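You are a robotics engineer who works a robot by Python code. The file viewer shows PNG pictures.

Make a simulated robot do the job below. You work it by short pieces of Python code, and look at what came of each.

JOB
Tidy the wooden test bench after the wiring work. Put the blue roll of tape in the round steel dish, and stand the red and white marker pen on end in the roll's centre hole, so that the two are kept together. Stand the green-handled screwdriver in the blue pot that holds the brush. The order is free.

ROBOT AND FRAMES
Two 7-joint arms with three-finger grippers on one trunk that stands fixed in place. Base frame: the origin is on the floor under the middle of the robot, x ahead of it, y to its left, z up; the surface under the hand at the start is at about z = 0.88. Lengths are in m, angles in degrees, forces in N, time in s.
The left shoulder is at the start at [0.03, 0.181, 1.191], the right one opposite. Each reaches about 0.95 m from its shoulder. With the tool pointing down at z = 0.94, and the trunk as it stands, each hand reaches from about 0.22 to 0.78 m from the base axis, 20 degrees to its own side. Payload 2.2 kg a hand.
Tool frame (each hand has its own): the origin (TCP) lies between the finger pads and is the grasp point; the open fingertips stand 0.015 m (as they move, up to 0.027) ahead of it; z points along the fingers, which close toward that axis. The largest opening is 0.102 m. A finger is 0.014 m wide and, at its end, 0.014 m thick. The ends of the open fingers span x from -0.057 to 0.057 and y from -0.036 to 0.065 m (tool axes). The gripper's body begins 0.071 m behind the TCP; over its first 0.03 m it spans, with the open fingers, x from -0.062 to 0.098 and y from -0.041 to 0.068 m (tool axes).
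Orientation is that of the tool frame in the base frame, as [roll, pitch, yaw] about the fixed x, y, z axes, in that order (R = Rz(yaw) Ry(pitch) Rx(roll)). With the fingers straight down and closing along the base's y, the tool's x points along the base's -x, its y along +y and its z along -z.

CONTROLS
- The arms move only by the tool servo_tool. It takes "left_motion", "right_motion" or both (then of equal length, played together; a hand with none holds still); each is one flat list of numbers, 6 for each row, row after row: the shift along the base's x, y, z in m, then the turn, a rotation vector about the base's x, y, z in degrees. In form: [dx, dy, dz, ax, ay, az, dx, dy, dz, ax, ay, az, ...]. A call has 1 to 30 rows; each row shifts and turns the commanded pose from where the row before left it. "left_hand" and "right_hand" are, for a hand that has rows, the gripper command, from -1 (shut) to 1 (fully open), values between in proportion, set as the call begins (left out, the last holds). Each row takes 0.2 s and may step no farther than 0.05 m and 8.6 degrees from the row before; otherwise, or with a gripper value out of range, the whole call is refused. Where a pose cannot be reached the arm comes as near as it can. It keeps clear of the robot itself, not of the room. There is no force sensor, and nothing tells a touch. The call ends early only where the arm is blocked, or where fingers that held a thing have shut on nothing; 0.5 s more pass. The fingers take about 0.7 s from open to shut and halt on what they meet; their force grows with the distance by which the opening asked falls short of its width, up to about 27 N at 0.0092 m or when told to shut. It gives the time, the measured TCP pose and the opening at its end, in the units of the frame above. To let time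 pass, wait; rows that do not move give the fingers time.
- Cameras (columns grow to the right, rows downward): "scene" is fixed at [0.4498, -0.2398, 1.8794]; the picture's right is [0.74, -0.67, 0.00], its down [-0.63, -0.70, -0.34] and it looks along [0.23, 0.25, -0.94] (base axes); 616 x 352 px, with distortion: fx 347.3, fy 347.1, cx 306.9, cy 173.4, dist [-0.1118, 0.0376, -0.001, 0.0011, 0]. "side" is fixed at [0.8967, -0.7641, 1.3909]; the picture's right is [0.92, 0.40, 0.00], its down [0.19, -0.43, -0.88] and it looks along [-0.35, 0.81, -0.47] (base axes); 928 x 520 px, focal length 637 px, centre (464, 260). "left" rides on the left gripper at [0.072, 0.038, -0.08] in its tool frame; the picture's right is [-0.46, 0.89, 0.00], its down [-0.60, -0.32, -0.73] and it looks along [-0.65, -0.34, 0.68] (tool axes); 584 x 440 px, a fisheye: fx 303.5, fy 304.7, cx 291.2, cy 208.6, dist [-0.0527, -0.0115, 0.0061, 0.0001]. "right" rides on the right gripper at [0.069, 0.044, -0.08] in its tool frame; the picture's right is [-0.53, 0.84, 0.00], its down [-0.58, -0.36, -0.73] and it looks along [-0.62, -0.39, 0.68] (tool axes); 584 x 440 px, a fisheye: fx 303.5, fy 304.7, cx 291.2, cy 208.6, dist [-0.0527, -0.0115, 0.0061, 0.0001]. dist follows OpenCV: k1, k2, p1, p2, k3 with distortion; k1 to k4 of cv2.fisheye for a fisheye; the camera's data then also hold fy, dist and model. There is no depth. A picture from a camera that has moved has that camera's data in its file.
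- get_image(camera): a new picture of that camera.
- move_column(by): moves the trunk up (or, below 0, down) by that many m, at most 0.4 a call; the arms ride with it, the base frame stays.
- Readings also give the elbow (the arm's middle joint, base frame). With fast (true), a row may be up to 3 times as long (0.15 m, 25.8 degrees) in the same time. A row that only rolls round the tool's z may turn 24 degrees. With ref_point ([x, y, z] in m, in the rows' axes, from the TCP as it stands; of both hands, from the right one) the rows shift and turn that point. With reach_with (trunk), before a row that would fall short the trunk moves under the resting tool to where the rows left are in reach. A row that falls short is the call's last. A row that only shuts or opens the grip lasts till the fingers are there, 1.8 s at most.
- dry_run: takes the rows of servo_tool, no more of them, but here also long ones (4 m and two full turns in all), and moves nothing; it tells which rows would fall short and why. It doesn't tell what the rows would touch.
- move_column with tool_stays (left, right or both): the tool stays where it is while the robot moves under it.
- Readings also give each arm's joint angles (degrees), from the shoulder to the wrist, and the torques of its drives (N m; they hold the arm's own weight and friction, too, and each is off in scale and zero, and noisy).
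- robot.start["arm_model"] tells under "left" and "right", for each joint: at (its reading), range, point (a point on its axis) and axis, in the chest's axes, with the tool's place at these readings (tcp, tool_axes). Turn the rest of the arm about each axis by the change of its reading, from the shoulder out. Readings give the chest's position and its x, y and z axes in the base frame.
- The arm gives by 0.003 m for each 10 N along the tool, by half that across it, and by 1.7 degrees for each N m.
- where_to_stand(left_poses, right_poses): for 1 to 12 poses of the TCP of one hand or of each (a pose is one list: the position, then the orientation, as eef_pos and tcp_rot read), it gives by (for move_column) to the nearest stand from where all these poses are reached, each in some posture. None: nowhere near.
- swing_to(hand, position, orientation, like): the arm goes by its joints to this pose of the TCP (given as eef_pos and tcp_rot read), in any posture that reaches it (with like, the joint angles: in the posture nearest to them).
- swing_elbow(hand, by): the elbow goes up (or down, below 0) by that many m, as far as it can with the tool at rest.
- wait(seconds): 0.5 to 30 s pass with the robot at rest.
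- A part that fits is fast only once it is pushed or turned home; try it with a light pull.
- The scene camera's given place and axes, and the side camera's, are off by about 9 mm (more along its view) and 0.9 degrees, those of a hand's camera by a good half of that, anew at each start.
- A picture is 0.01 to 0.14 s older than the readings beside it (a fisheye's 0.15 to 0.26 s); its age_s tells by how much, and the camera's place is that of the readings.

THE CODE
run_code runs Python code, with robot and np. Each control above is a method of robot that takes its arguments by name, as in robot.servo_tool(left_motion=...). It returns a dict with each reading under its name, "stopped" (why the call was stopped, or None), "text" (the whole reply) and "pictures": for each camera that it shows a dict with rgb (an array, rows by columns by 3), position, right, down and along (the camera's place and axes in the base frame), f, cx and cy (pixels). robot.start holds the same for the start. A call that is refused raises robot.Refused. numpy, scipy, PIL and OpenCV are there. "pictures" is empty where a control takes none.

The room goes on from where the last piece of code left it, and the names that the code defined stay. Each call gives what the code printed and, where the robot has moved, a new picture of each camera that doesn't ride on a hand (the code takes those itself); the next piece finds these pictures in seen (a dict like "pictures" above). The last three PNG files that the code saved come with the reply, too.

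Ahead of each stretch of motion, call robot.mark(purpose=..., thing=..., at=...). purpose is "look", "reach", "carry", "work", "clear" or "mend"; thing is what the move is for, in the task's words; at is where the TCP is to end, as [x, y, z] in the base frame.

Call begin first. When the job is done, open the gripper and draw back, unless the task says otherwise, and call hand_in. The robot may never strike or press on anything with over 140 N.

Request:
begin()

```text
The code runs in /workdir/runs/start0.
time: 0.0
left_eef_pos: [0.5759, 0.1927, 1.2189]
left_tcp_rot: [180.0, 0.0, 180.0]
left_gripper_width: 0.1001
left_joint angles: [-8.3, 26.0, 3.1, 78.1, -20.4, 76.5, 13.7]
left_joint torques: [-7.6, -18.98, -13.66, -7.57, -0.01, 0.19, 0.34]
left_elbow: [0.236, 0.2601, 1.4928]
right_eef_pos: [0.4855, -0.2616, 1.1115]
right_tcp_rot: [179.9, -0.2, -179.9]
right_gripper_width: 0.0996
right_joint angles: [3.0, 12.7, 10.1, 102.9, -24.4, 55.7, 11.1]
right_joint torques: [-5.55, -15.59, -11.41, -7.44, -0.03, -0.05, 0.1]
right_elbow: [0.1786, -0.3045, 1.5059]
trunk travel left (down, up): [-0.275, 0.265]
chest position: [0.0041, -0.0001, 1.1899]
chest axes: [[1.0, 0.0004, -0.0031], [-0.0004, 1.0, 0.0002], [0.0031, -0.0002, 1.0]]
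at 0 s; pictures: scene, side
```

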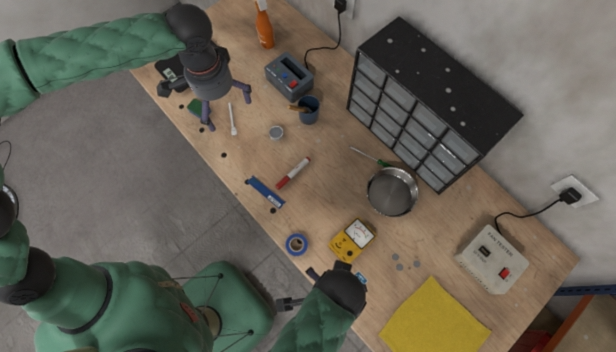

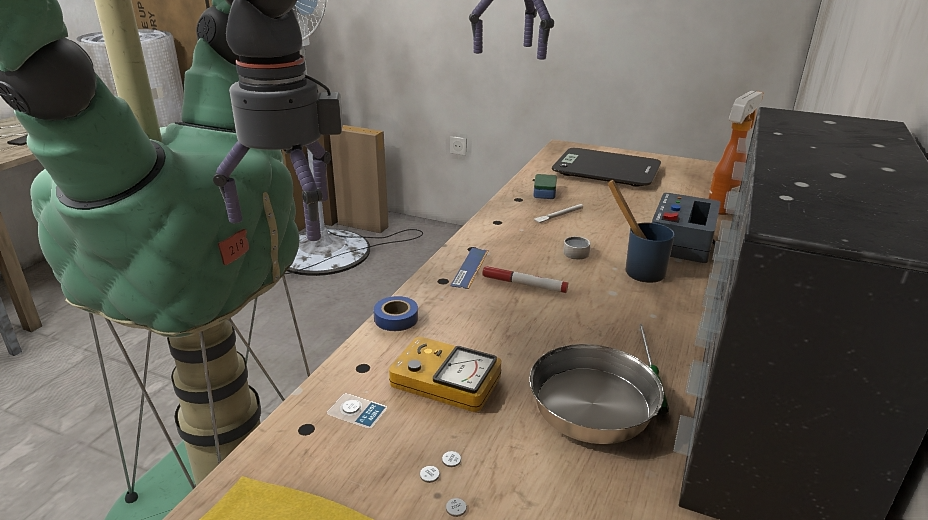

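```python
from PIL import Image
import cv2
print(robot.start.keys())
print(robot.start['arm_model'])
P={}
for c in ['scene','side','left','right']:
    r=robot.get_image(camera=c)
    P[c]=r['pictures'][c]
    print(c,{k:v for k,v in P[c].items() if k!='rgb'})
def save(p,name,box=None,s=2):
    a=p['rgb'] if isinstance(p,dict) else p
    im=Image.fromarray(np.asarray(a).astype(np.uint8))
    if box: im=im.crop(box)
    im=im.resize((int(im.width*s),int(im.height*s)),Image.BICUBIC)
    im.save(name)
save(P['scene'],'a.png',(200,40,480,300),4)
save(P['left'],'b.png')
save(P['right'],'c.png')
```

```text
dict_keys(['stopped', 'text', 'time', 'left_eef_pos', 'left_tcp_rot', 'left_gripper_width', 'left_joint angles', 'left_joint torques', 'left_elbow', 'right_eef_pos', 'right_tcp_rot', 'right_gripper_width', 'right_joint angles', 'right_joint torques', 'right_elbow', 'trunk travel left (down, up)', 'chest position', 'chest axes', 'pictures', 'arm_model'])
{'left': {'at': [-8.27, 25.99, 3.15, 78.08, -20.42, 76.52, 13.72], 'range': [[-129.0, 129.0], [-84.0, 118.0], [-26.0, 95.0], [2.0, 147.0], [-164.0, 164.0], [-115.0, 115.0], [-172.0, 172.0]], 'point': [[0.0268, 0.1241, -0.156], [0.0263, 0.1815, 0.0014], [0.107, 0.2282, 0.1637], [0.2296, 0.2611, 0.3065], [0.3452, 0.2466, 0.316], [0.5676, 0.1924, 0.2624], [0.5679, 0.1923, 0.1924]], 'axis': [[-0.0029, 0.3431, 0.9393], [0.1449, 0.9295, -0.3391], [0.1449, 0.9295, -0.3391], [0.1449, 0.9295, -0.3391], [-0.946, 0.2306, 0.2279], [0.237, 0.9715, 0.0007], [-0.0054, 0.0007, 1.0]], 'slides': [False, False, False, False, False, False, False], 'tcp': [0.5688, 0.1922, 0.0339], 'tool_axes': [[-1.0, -0.0001, -0.0054], [-0.0001, 1.0, -0.0007], [0.0054, -0.0007, -1.0]]}, 'right': {'at': [2.97, 12.66, 10.06, 102.93, -24.42, 55.68, 11.12], 'range':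 [[-129.0, 129.0], [-84.0, 118.0], [-26.0, 95.0], [2.0, 147.0], [-164.0, 164.0], [-115.0, 115.0], [-172.0, 172.0]], 'point': [[0.0268, -0.1236, -0.1559], [0.0263, -0.181, 0.0015], [0.0667, -0.2455, 0.1725], [0.1735, -0.3049, 0.3193], [0.2855, -0.2989, 0.2861], [0.4766, -0.2612, 0.1547], [0.477, -0.2612, 0.0847]], 'axis': [[0.0029, 0.3427, -0.9395], [0.0508, 0.9382, 0.3424], [0.0508, 0.9382, 0.3424], [0.0508, 0.9382, 0.3424], [0.8133, 0.1601, -0.5594], [-0.1934, 0.9811, -0.0004], [0.0053, 0.0007, -1.0]], 'slides': [False, False, False, False, False, False, False], 'tcp': [0.4778, -0.2611, -0.0738], 'tool_axes': [[-1.0, -0.0005, -0.0053], [-0.0005, 1.0, 0.0007], [0.0053, 0.0007, -1.0]]}}
scene {'position': array([ 0.4498, -0.2398,  1.8794]), 'right': array([ 0.7393, -0.6734,  0.    ]), 'down': array([-0.634 , -0.696 , -0.3371]), 'along': array([ 0.227 ,  0.2492, -0.9415]), 'f': 347.3, 'cx': 306.9, 'cy': 173.4, 'fy': 347.1, 'dist': array([-0.1118,  0.0376, -0.001 ,  0.0011,  0.    ]), 'model': 'radial', 'age_s': 0.134}
side {'position': array([ 0.8967, -0.7641,  1.3909]), 'right': array([0.9159, 0.4015, 0.    ]), 'down': array([ 0.1888, -0.4307, -0.8825]), 'along': array([-0.3543,  0.8083, -0.4703]), 'f': 636.8, 'cx': 464.0, 'cy': 260.0, 'age_s': 0.102}
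left {'position': array([0.505 , 0.2312, 1.2974]), 'right': array([ 0.4651,  0.8853, -0.0023]), 'down': array([ 0.6048, -0.3158,  0.731 ]), 'along': array([ 0.6465, -0.3414, -0.6824]), 'f': 303.5, 'cx': 291.2, 'cy': 208.6, 'fy': 304.7, 'dist': array([-0.0527, -0.0115,  0.0061,  0.0001]), 'model': 'fisheye', 'age_s': 0.235}
right {'position': array([ 0.4159, -0.2182,  1.1924]), 'right': array([0.5322, 0.8466, 0.0017]), 'down': array([ 0.5776, -0.3645,  0.7304]), 'along': array([ 0.6191, -0.3878, -0.6829]), 'f': 303.5, 'cx': 291.2, 'cy': 208.6, 'fy': 304.7, 'dist': array([-0.0527, -0.0115,  0.0061,  0.0001]), 'model': 'fisheye', 'age_s': 0.163}
at 0 s; pictures: a.png, b.png, c.png
```

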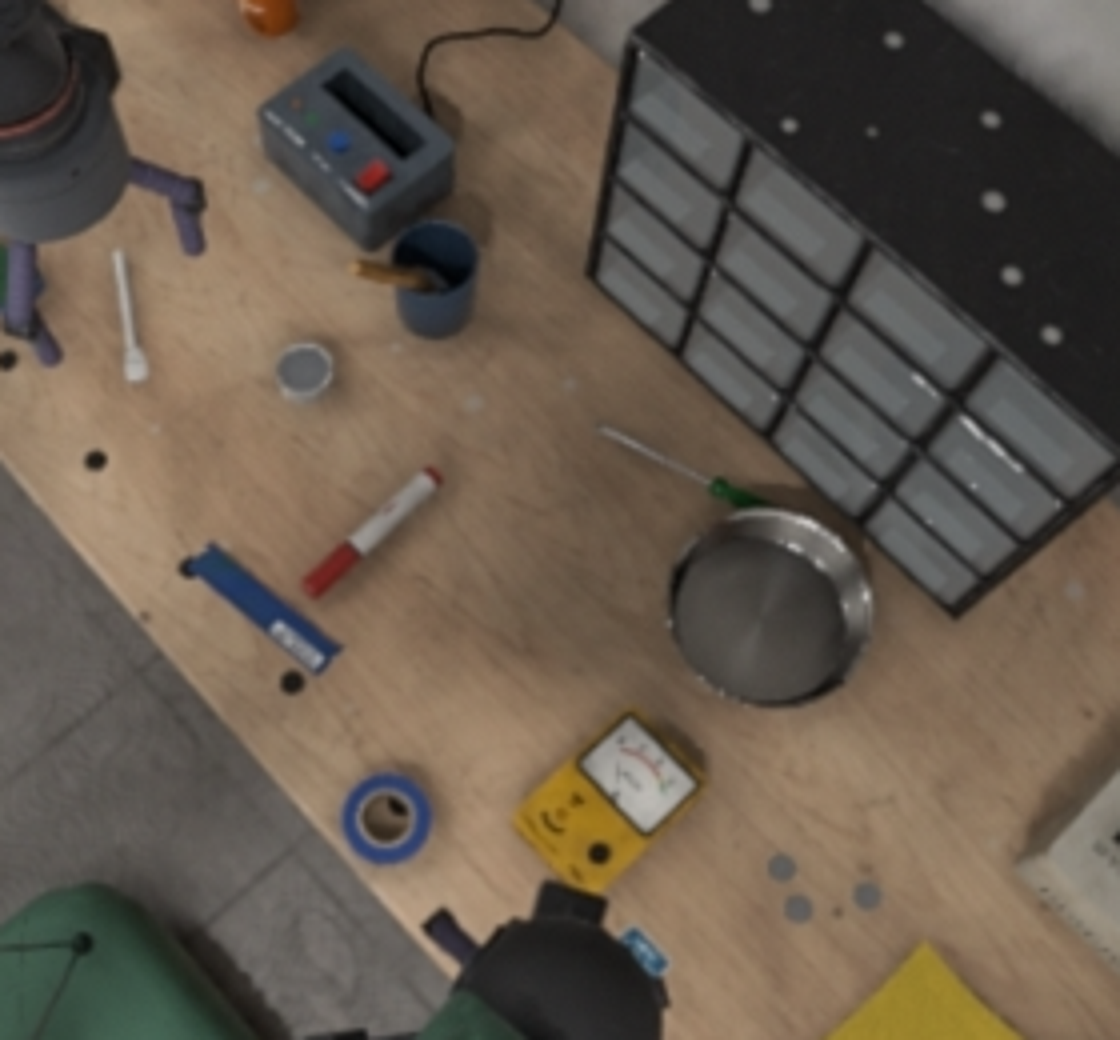

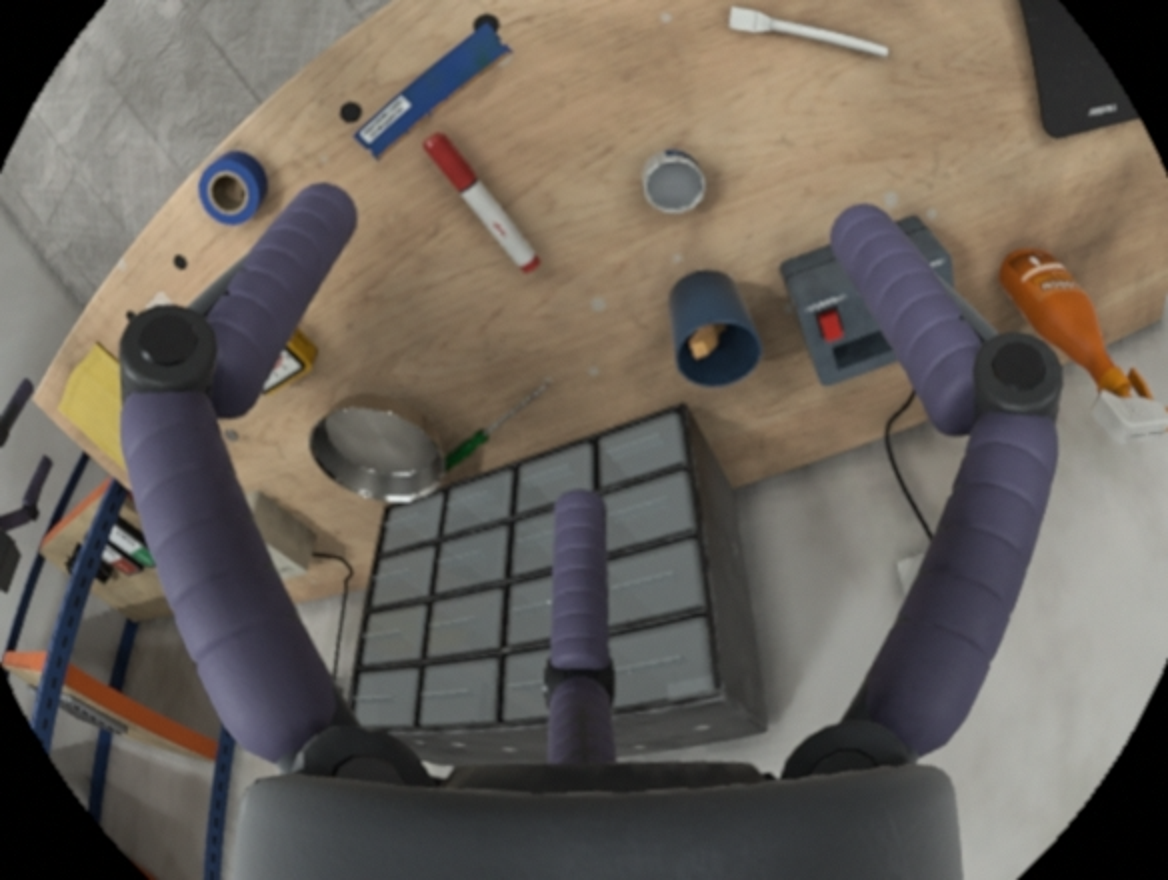

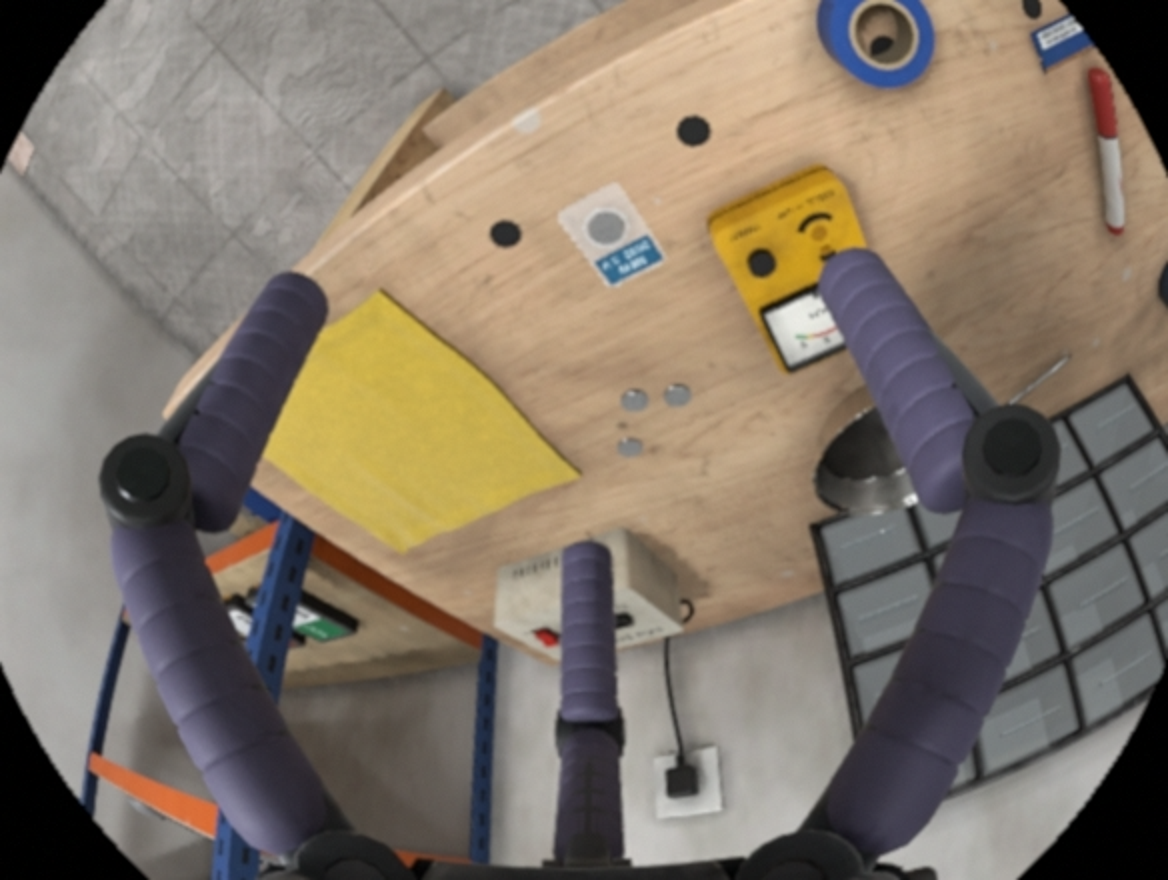

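```python
from scipy.spatial.transform import Rotation as Rot
from scipy.optimize import least_squares
from PIL import ImageDraw
def Kof(p): return np.array([[p['f'],0,p['cx']],[0,p.get('fy',p['f']),p['cy']],[0,0,1.]])
def Rof(p):
    R=np.array([p['right'],p['down'],p['along']],float).T
    u,s,vt=np.linalg.svd(R); return u@vt
def proj(p,X):
    X=np.atleast_2d(np.array(X,float)); c=(X-np.array(p['position']))@Rof(p)
    m=p.get('model'); K=Kof(p)
    if m=='fisheye':
        r=np.hypot(c[:,0],c[:,1]); th=np.arctan2(r,c[:,2]); k=p['dist']
        td=th*(1+k[0]*th**2+k[1]*th**4+k[2]*th**6+k[3]*th**8)
        x=c[:,0]/np.maximum(r,1e-12)*td; y=c[:,1]/np.maximum(r,1e-12)*td
    else:
        x=c[:,0]/c[:,2]; y=c[:,1]/c[:,2]
        if m=='radial':
            k1,k2,p1,p2,k3=p['dist']; r2=x*x+y*y; f=1+k1*r2+k2*r2**2+k3*r2**3
            x,y=x*f+2*p1*x*y+p2*(r2+2*x*x), y*f+p1*(r2+2*y*y)+2*p2*x*y
    return np.c_[K[0,0]*x+K[0,2],K[1,1]*y+K[1,2]]
def ray(p,uv):
    uv=np.array(uv,float); K=Kof(p); m=p.get('model')
    x=(uv[0]-K[0,2])/K[0,0]; y=(uv[1]-K[1,2])/K[1,1]
    if m=='fisheye':
        td=np.hypot(x,y); th=td; k=p['dist']
        for i in range(30): th=td/(1+k[0]*th**2+k[1]*th**4+k[2]*th**6+k[3]*th**8)
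        d=np.array([x/td*np.sin(th),y/td*np.sin(th),np.cos(th)])
    elif m=='radial':
        q=cv2.undistortPointsIter(uv.reshape(1,1,2),K,np.array(p['dist']),None,None,(3,50,1e-9)).ravel(); d=np.array([q[0],q[1],1])
    else: d=np.array([x,y,1.])
    d=Rof(p)@d; return d/np.linalg.norm(d)
def onz(p,uv,z):
    d=ray(p,uv); o=np.array(p['position']); return o+d*(z-o[2])/d[2]
def tri(obs):
    A=np.zeros((3,3)); b=np.zeros(3)
    for p,uv in obs:
        d=ray(p,uv); M=np.eye(3)-np.outer(d,d); A+=M; b+=M@np.array(p['position'])
    X=np.linalg.solve(A,b)
    return X,[np.round(proj(p,X)[0]-uv,1) for p,uv in obs]
def zoom(p,name,box,s=6,step=10,pts=None,lines=None):
    im=Image.fromarray(np.asarray(p['rgb']).astype(np.uint8)).crop(box)
    im=im.resize((im.width*s,im.height*s),Image.BICUBIC); d=ImageDraw.Draw(im)
    T=lambda u,v:((u-box[0]+.5)*s,(v-box[1]+.5)*s)
    for u in range((box[0]//step+1)*step,box[2],step):
        x=T(u,0)[0]; d.line([(x,0),(x,6)],fill='yellow'); d.text((x-8,7),str(u),fill='yellow')
        for v in range((box[1]//step+1)*step,box[3],step):
            y=T(u,v)[1]; d.point([(x,y),(x+1,y),(x,y+1),(x-1,y),(x,y-1)],fill='cyan')
    for v in range((box[1]//step+1)*step,box[3],step):
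        y=T(0,v)[1]; d.line([(0,y),(6,y)],fill='yellow'); d.text((8,y-5),str(v),fill='yellow')
    if pts is not None:
        for u,v in proj(p,pts):
            x,y=T(u,v); d.ellipse([x-2,y-2,x+2,y+2],outline='red')
    if lines is not None:
        for L in lines:
            d.line([T(u,v) for u,v in proj(p,L)],fill=(255,0,255))
    if name: im.save(name)
    return im
np.set_printoptions(precision=4,suppress=True,linewidth=150)
zoom(P['side'],'a.png',(500,290,740,470),5,20)
zoom(P['side'],'b.png',(350,220,610,440),5,20)
zoom(P['side'],'c.png',(520,90,790,300),5,20)
```

```text
at 0 s; pictures: a.png, b.png, c.png
```

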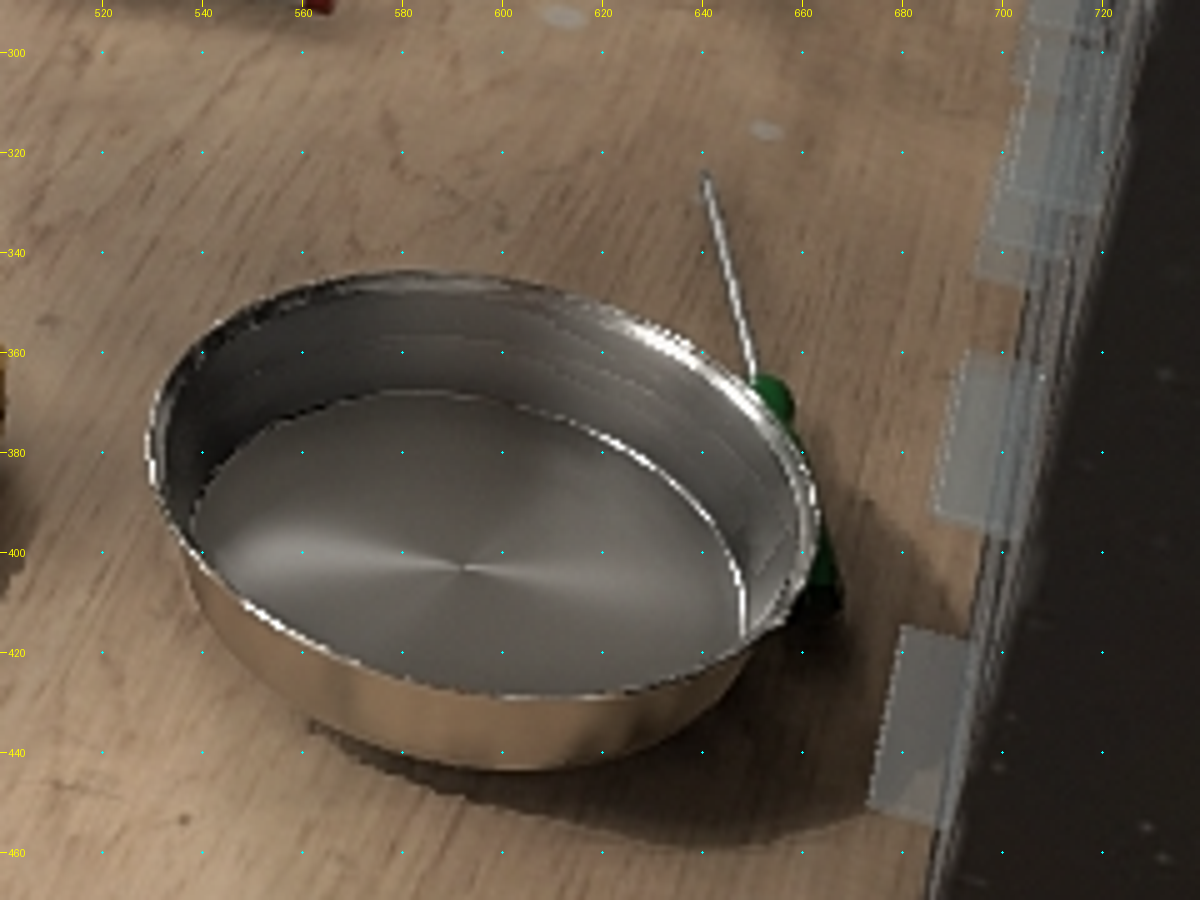

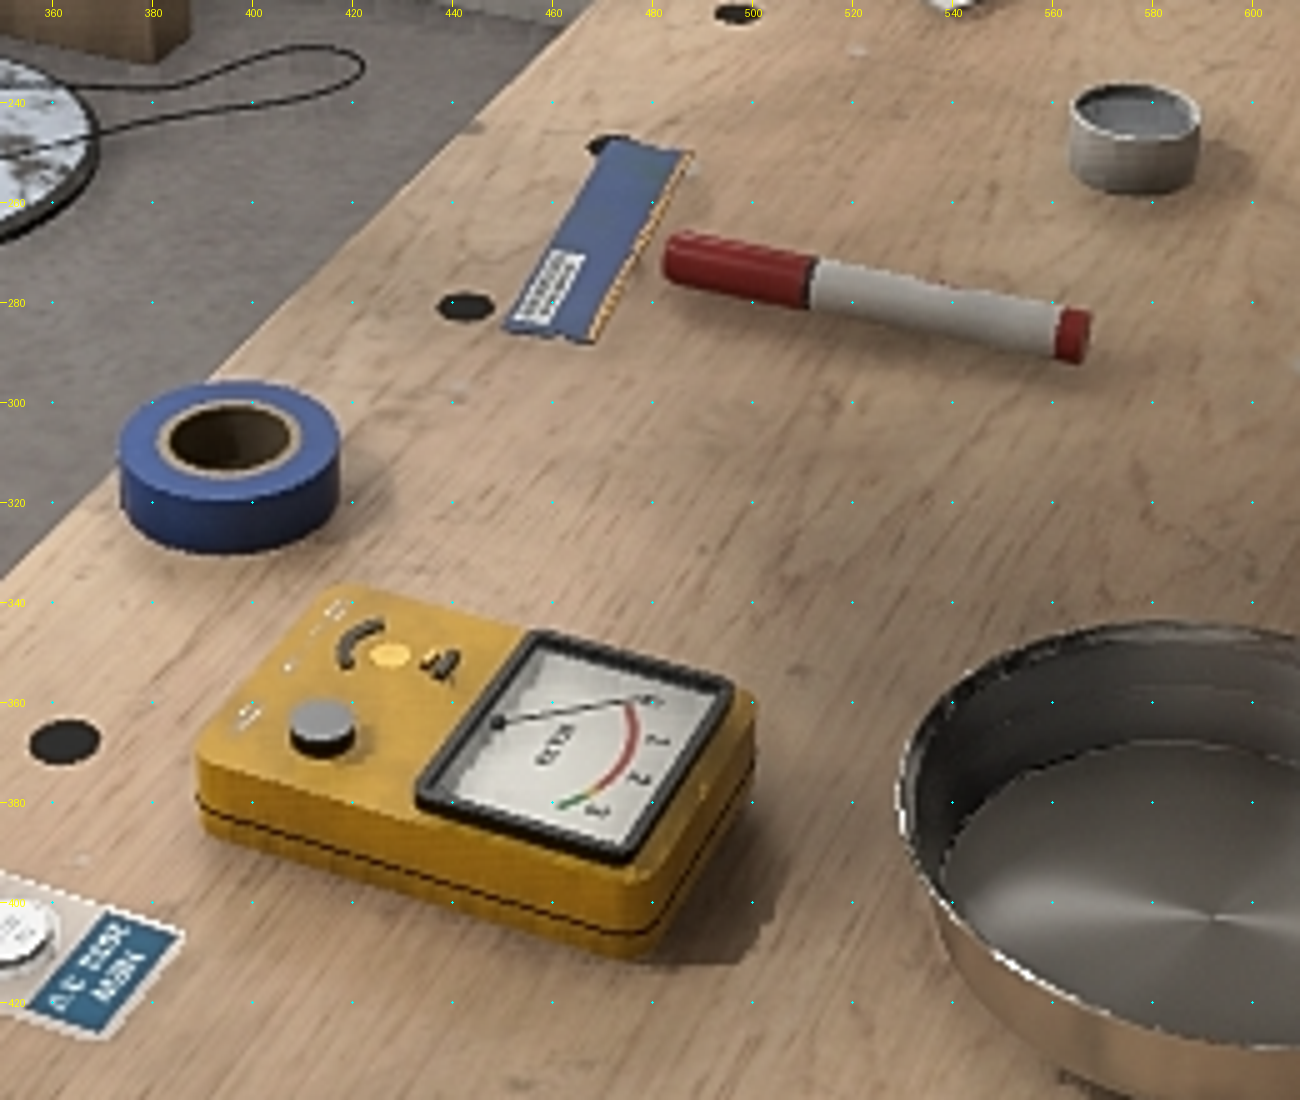

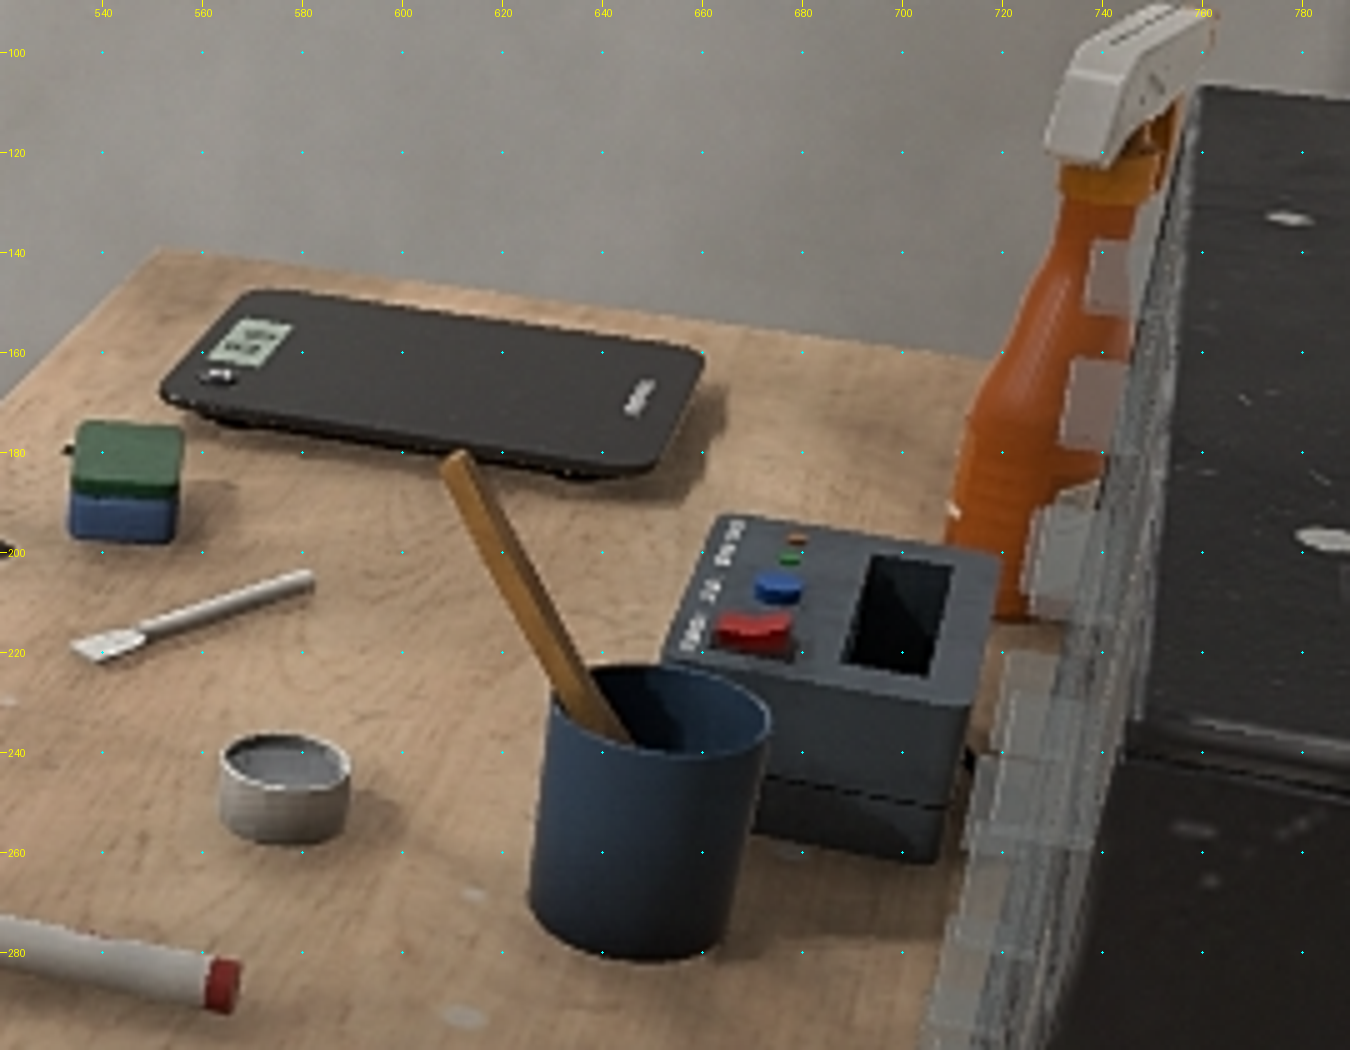

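```python
def avg(c,n=6):
    ps=[robot.get_image(camera=c)['pictures'][c] for i in range(n)]
    p=dict(ps[-1]); p['rgb']=np.mean([q['rgb'] for q in ps],0); return p
P0={c:avg(c,4) for c in ['scene','side','left','right']}
zoom(P0['scene'],'a.png',(190,60,450,290),5,20)
zoom(P0['left'],'b.png',(70,0,400,270),4,20)
zoom(P0['right'],'c.png',(230,0,584,280),4,20)
```

```text
at 0 s; pictures: a.png, b.png, c.png
```

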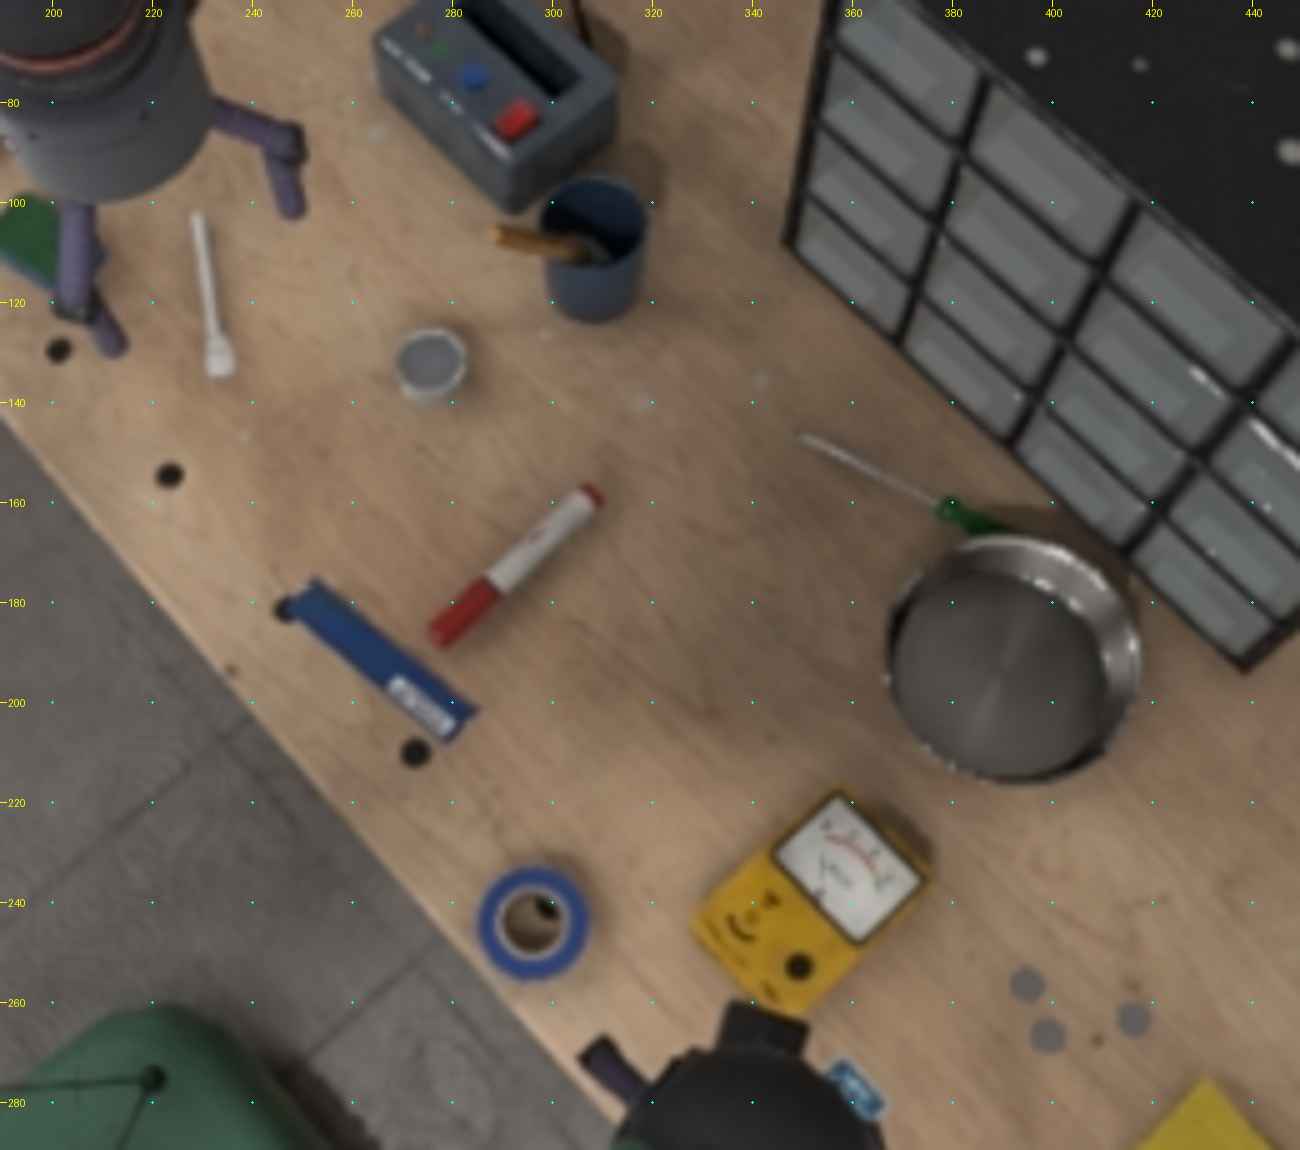

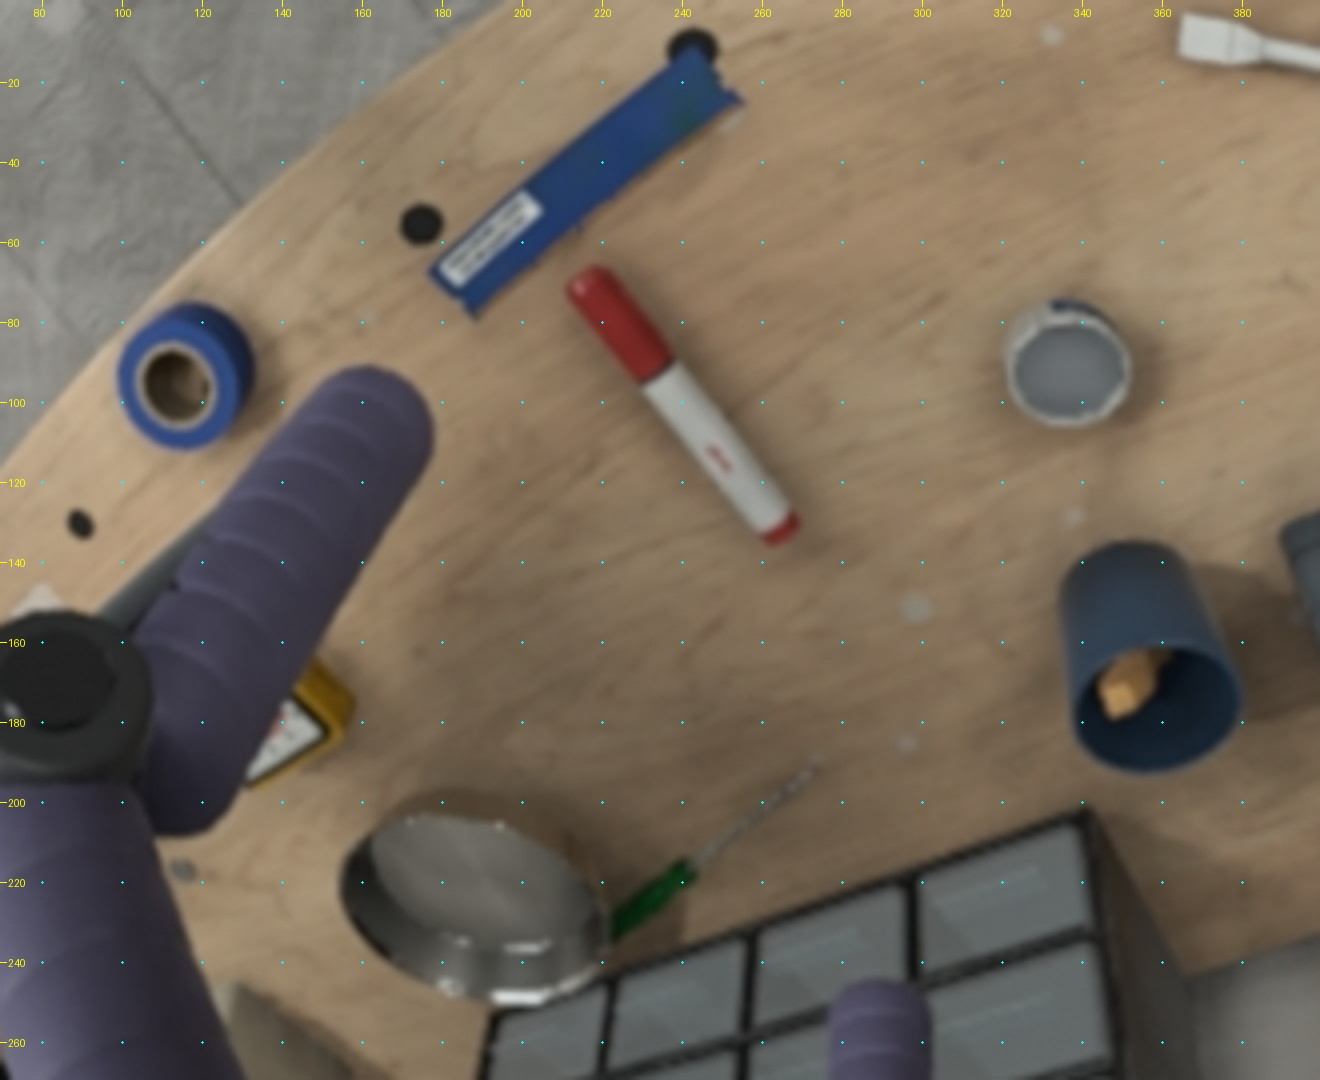

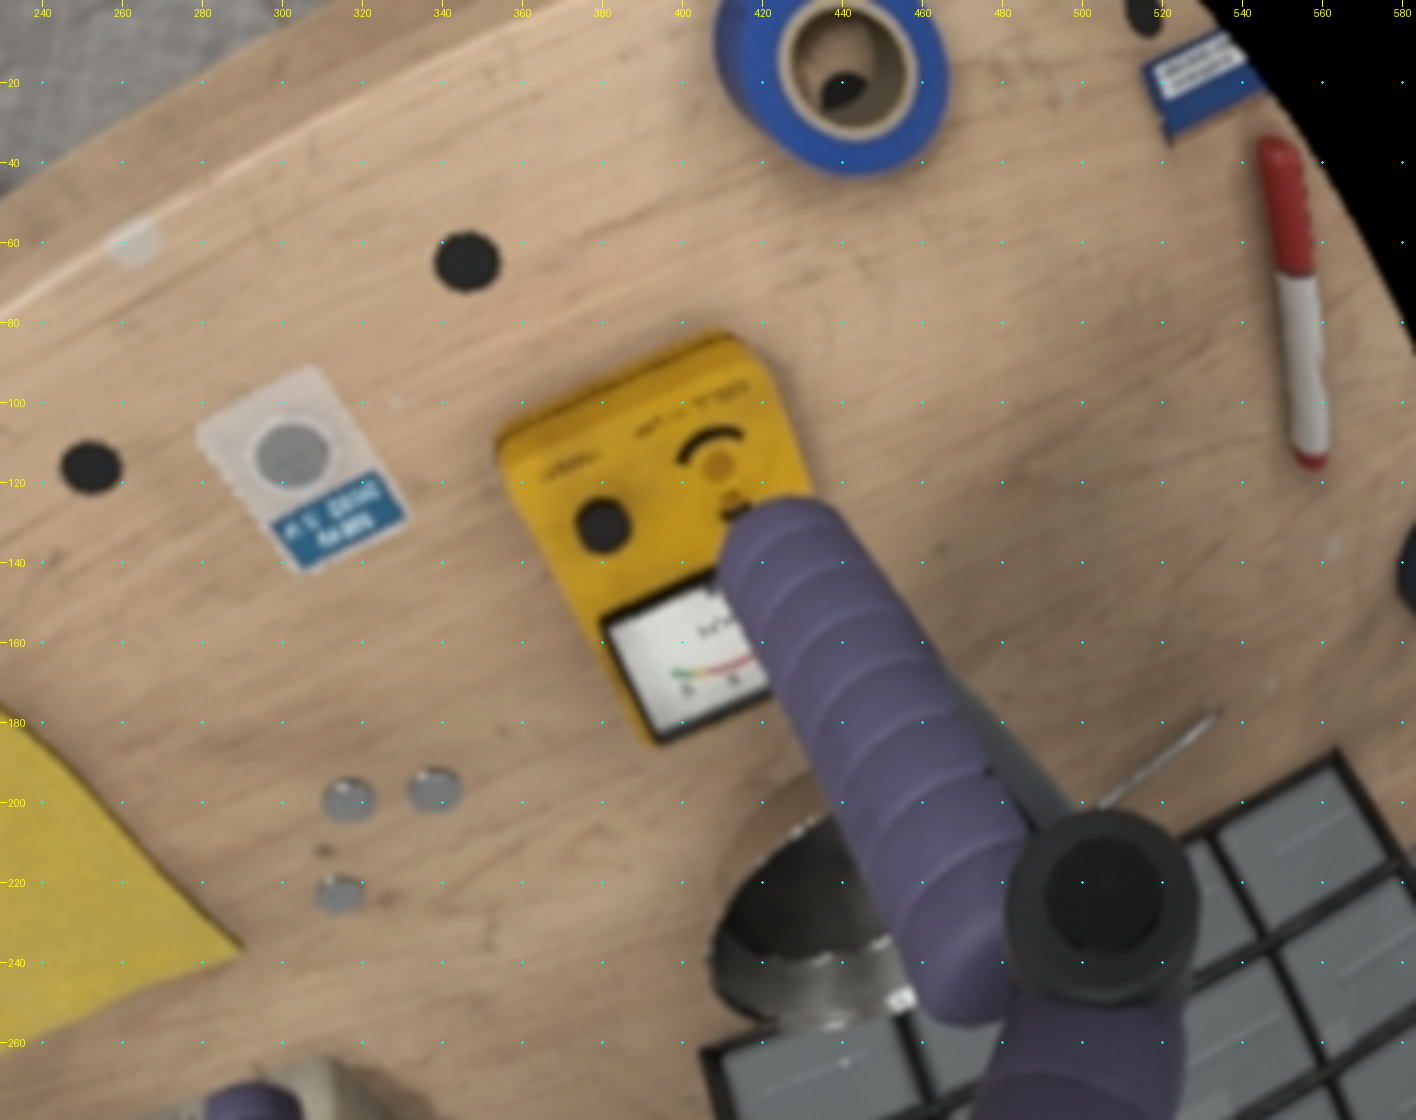

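```python
OBS=[] # (camname, picture, {name:uv})
OBS.append(('scene',P0['scene'],dict(hB=(223.3,154.5),hD=(272.5,209.9),tape=(295.9,244.1),s1=(317.5,140.3),s2=(341.9,135.5),s3=(298.5,126.5),s4=(238.1,146.5),tip=(349.5,146.7),c1=(394.9,256.3),c2=(399.1,266.7),c3=(416.3,263.5),knob=(349.3,252.7),tin=(275.7,131.9),dish=(390.1,194.5),brush=(288.5,106.5),pot=(308.3,103.5),mb=(287.9,176.9),cabL=(346.1,108.5),cabR=(438.3,194.5))))
OBS.append(('side',P0['side'],dict(hB=(497,222.3),hD=(442.7,280.9),hF=(362.5,367.9),hG=(305.8,429.3),tape=(395.5,307.1),s1=(612.1,292.9),s2=(652.9,315.7),s3=(614.3,268.3),s4=(521.1,229.5),tip=(640.5,324.1),c1=(451,457.8),c2=(429,473.2),c3=(455.5,506.3),knob=(413.9,363.5),tin=(576.5,241.7),dish=(592.5,402.9),brush=(610.5,181.1),pot=(651.5,231.3),mb=(511.9,275.9))))
OBS.append(('left',P0['left'],dict(hD=(174.8,55.5),hF=(89.5,130.3),tape=(113.8,95.8),s1=(298.5,151.3),s2=(296,185),s3=(338,128.5),s4=(332.3,8.5),tip=(275,189.5),c1=(115.3,217),tin=(336.8,91.7),brush=(349,174.3),pot=(358.8,177.3),mb=(234.3,92.3),cabL=(342,201.5))))
OBS.append(('right',P0['right'],dict(hF=(346.3,64.8),hG=(252.3,116.3),tape=(441.5,16.5),s1=(563,136.3),s2=(547.5,170.8),tip=(534.3,177.5),c1=(338,197.3),c2=(316.8,199.8),c3=(314.3,223.3),knob=(380.3,131.5),mb=(553.5,68),cabL=(563.8,186.5),cabR=(404,262))))
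CAMS=['scene','side','left','right']; CORR={c:np.zeros(6) for c in CAMS}
def corr(c,p,x=None):
    x=CORR[c] if x is None else x
    R=Rof(p); q=dict(p); q['position']=np.array(p['position'])+R@x[:3]
    R2=R@Rot.from_rotvec(x[3:]).as_matrix(); q['right'],q['down'],q['along']=R2.T; return q
FLAT={'hA','hB','hD','hE','hF','hG','s1','s2','s3','s4','s5','s6'}
KNOWN=[] # (cam,pic,X,uv,sigma)
def BA(verbose=True):
    global PT,ZT
    names=sorted({n for c,p,o in OBS for n in o if sum(n in o2 for _,_,o2 in OBS)>1})
    X0=[tri([(corr(c,p),o[n]) for c,p,o in OBS if n in o])[0] for n in names]
    def f(v,show=False):
        cs={c:v[6*i:6*i+6] for i,c in enumerate(CAMS)}; zt=v[24]; X=dict(zip(names,v[25:].reshape(-1,3))); r=[]
        for c in CAMS:
            k=1 if c in('scene','side') else .55
            r+=list(cs[c][:3]/(np.array([.005,.005,.008])*k))+list(cs[c][3:]/np.radians(.55*k))
        for c,p,o in OBS:
            ns=[n for n in o if n in X]; e=proj(corr(c,p,cs[c]),[X[n] for n in ns])-np.array([o[n] for n in ns]); r+=list(e.ravel()/.5)
            if show: print(c,'rms',np.sqrt((e**2).mean()).round(2),{n:ee.round(1).tolist() for n,ee in zip(ns,e) if abs(ee).max()>.9})
        for c,p,Xk,uv,sg in KNOWN:
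            e=proj(corr(c,p,cs[c]),Xk)[0]-uv; r+=list(e/sg)
            if show: print('known',c,e.round(1))
        r+=[(X[n][2]-zt)/.0004 for n in names if n in FLAT]; r.append((zt-.88)/.005)
        return np.array(r)
    s=least_squares(f,np.r_[np.concatenate([CORR[c] for c in CAMS]),.88,np.ravel(X0)],loss='soft_l1',f_scale=2,x_scale=.003)
    for i,c in enumerate(CAMS): CORR[c]=s.x[6*i:6*i+6]
    ZT=s.x[24]; PT=dict(zip(names,s.x[25:].reshape(-1,3)))
    sd=np.sqrt(np.diag(np.linalg.inv(s.jac.T@s.jac)))
    if verbose:
        f(s.x,True); print('ZT',ZT,sd[24])
        for c in CAMS: print(c,CORR[c][:3],np.degrees(CORR[c][3:]))
        for n,e in zip(names,sd[25:].reshape(-1,3)): print(n,PT[n],e)
BA()
def pose(r,h): return np.array(r[h+'_eef_pos']),Rot.from_euler('xyz',r[h+'_tcp_rot'],degrees=True).as_matrix()
def tips(r,h,z=0.008):
    t,R=pose(r,h); rad=r[h+'_gripper_width']/2+.007
    return np.array([t+R@np.array([rad*np.cos(a),rad*np.sin(a),z]) for a in np.radians([90,210,330])])
tp=np.r_[tips(robot.start,'left'),tips(robot.start,'right')]
zoom(corr('side',P0['side']),'a.png',(190,0,360,260),5,20,pts=tp)
zoom(corr('side',P0['side']),'b.png',(440,0,580,80),8,20,pts=tp)
zoom(corr('scene',P0['scene']),'c.png',(150,0,280,150),7,20,pts=tp)
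```

```text
scene rms 0.33 {'tip': [-1.2, -1.0]}
side rms 0.21 {'mb': [0.9, -0.1]}
left rms 2.64 {'tip': [-0.6, 1.4], 'c1': [1.9, -13.7]}
right rms 0.33 {'mb': [0.0, -0.9]}
ZT 0.8798760828575923 0.003251553444038477
scene [-0.0034 -0.0022 -0.0002] [ 0.1584 -0.4938 -0.1546]
side [ 0.0052  0.0025 -0.0053] [-0.4982  0.5515 -0.6001]
left [-0.0028  0.006  -0.0012] [0.1603 0.2344 0.2195]
right [ 0.0009 -0.0079 -0.0007] [ 0.0476 -0.0569  0.0351]
brush [0.7466 0.1812 1.027 ] [0.0034 0.0031 0.0029]
c1 [ 0.7014 -0.3185  0.885 ] [0.0032 0.0029 0.0033]
c2 [ 0.6894 -0.3461  0.8838] [0.0031 0.003  0.0033]
c3 [ 0.7316 -0.3736  0.8846] [0.0032 0.0031 0.0033]
cabL [0.9326 0.1198 0.8814] [0.0044 0.0033 0.0037]
cabR [ 0.9329 -0.2809  0.8839] [0.0048 0.0032 0.0042]
dish [ 0.8199 -0.182   0.894 ] [0.0034 0.0031 0.0035]
hB [0.5327 0.2612 0.8798] [0.0034 0.0038 0.0033]
hD [0.5328 0.0201 0.8798] [0.003  0.0027 0.0033]
hF [ 0.533  -0.2214  0.8798] [0.0029 0.0026 0.0033]
hG [ 0.5336 -0.3433  0.8801] [0.003  0.0029 0.0033]
knob [ 0.6083 -0.2225  0.9117] [0.003  0.0026 0.0032]
mb [0.6338 0.0653 0.8898] [0.0031 0.0028 0.0033]
pot [0.821  0.1812 0.9557] [0.0036 0.0033 0.0031]
s1 [0.7853 0.097  0.8798] [0.0035 0.0031 0.0033]
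s2 [0.8534 0.0576 0.8799] [0.0037 0.0031 0.0033]
s3 [0.7728 0.1755 0.8799] [0.0035 0.0033 0.0033]
s4 [0.5848 0.2502 0.8799] [0.0032 0.0034 0.0033]
tape [ 0.5168 -0.1032  0.8981] [0.0029 0.0025 0.0032]
tin [0.6997 0.2016 0.9013] [0.0034 0.0033 0.0033]
tip [0.8419 0.017  0.8864] [0.0036 0.003  0.0033]
at 0 s; pictures: a.png, b.png, c.png
```

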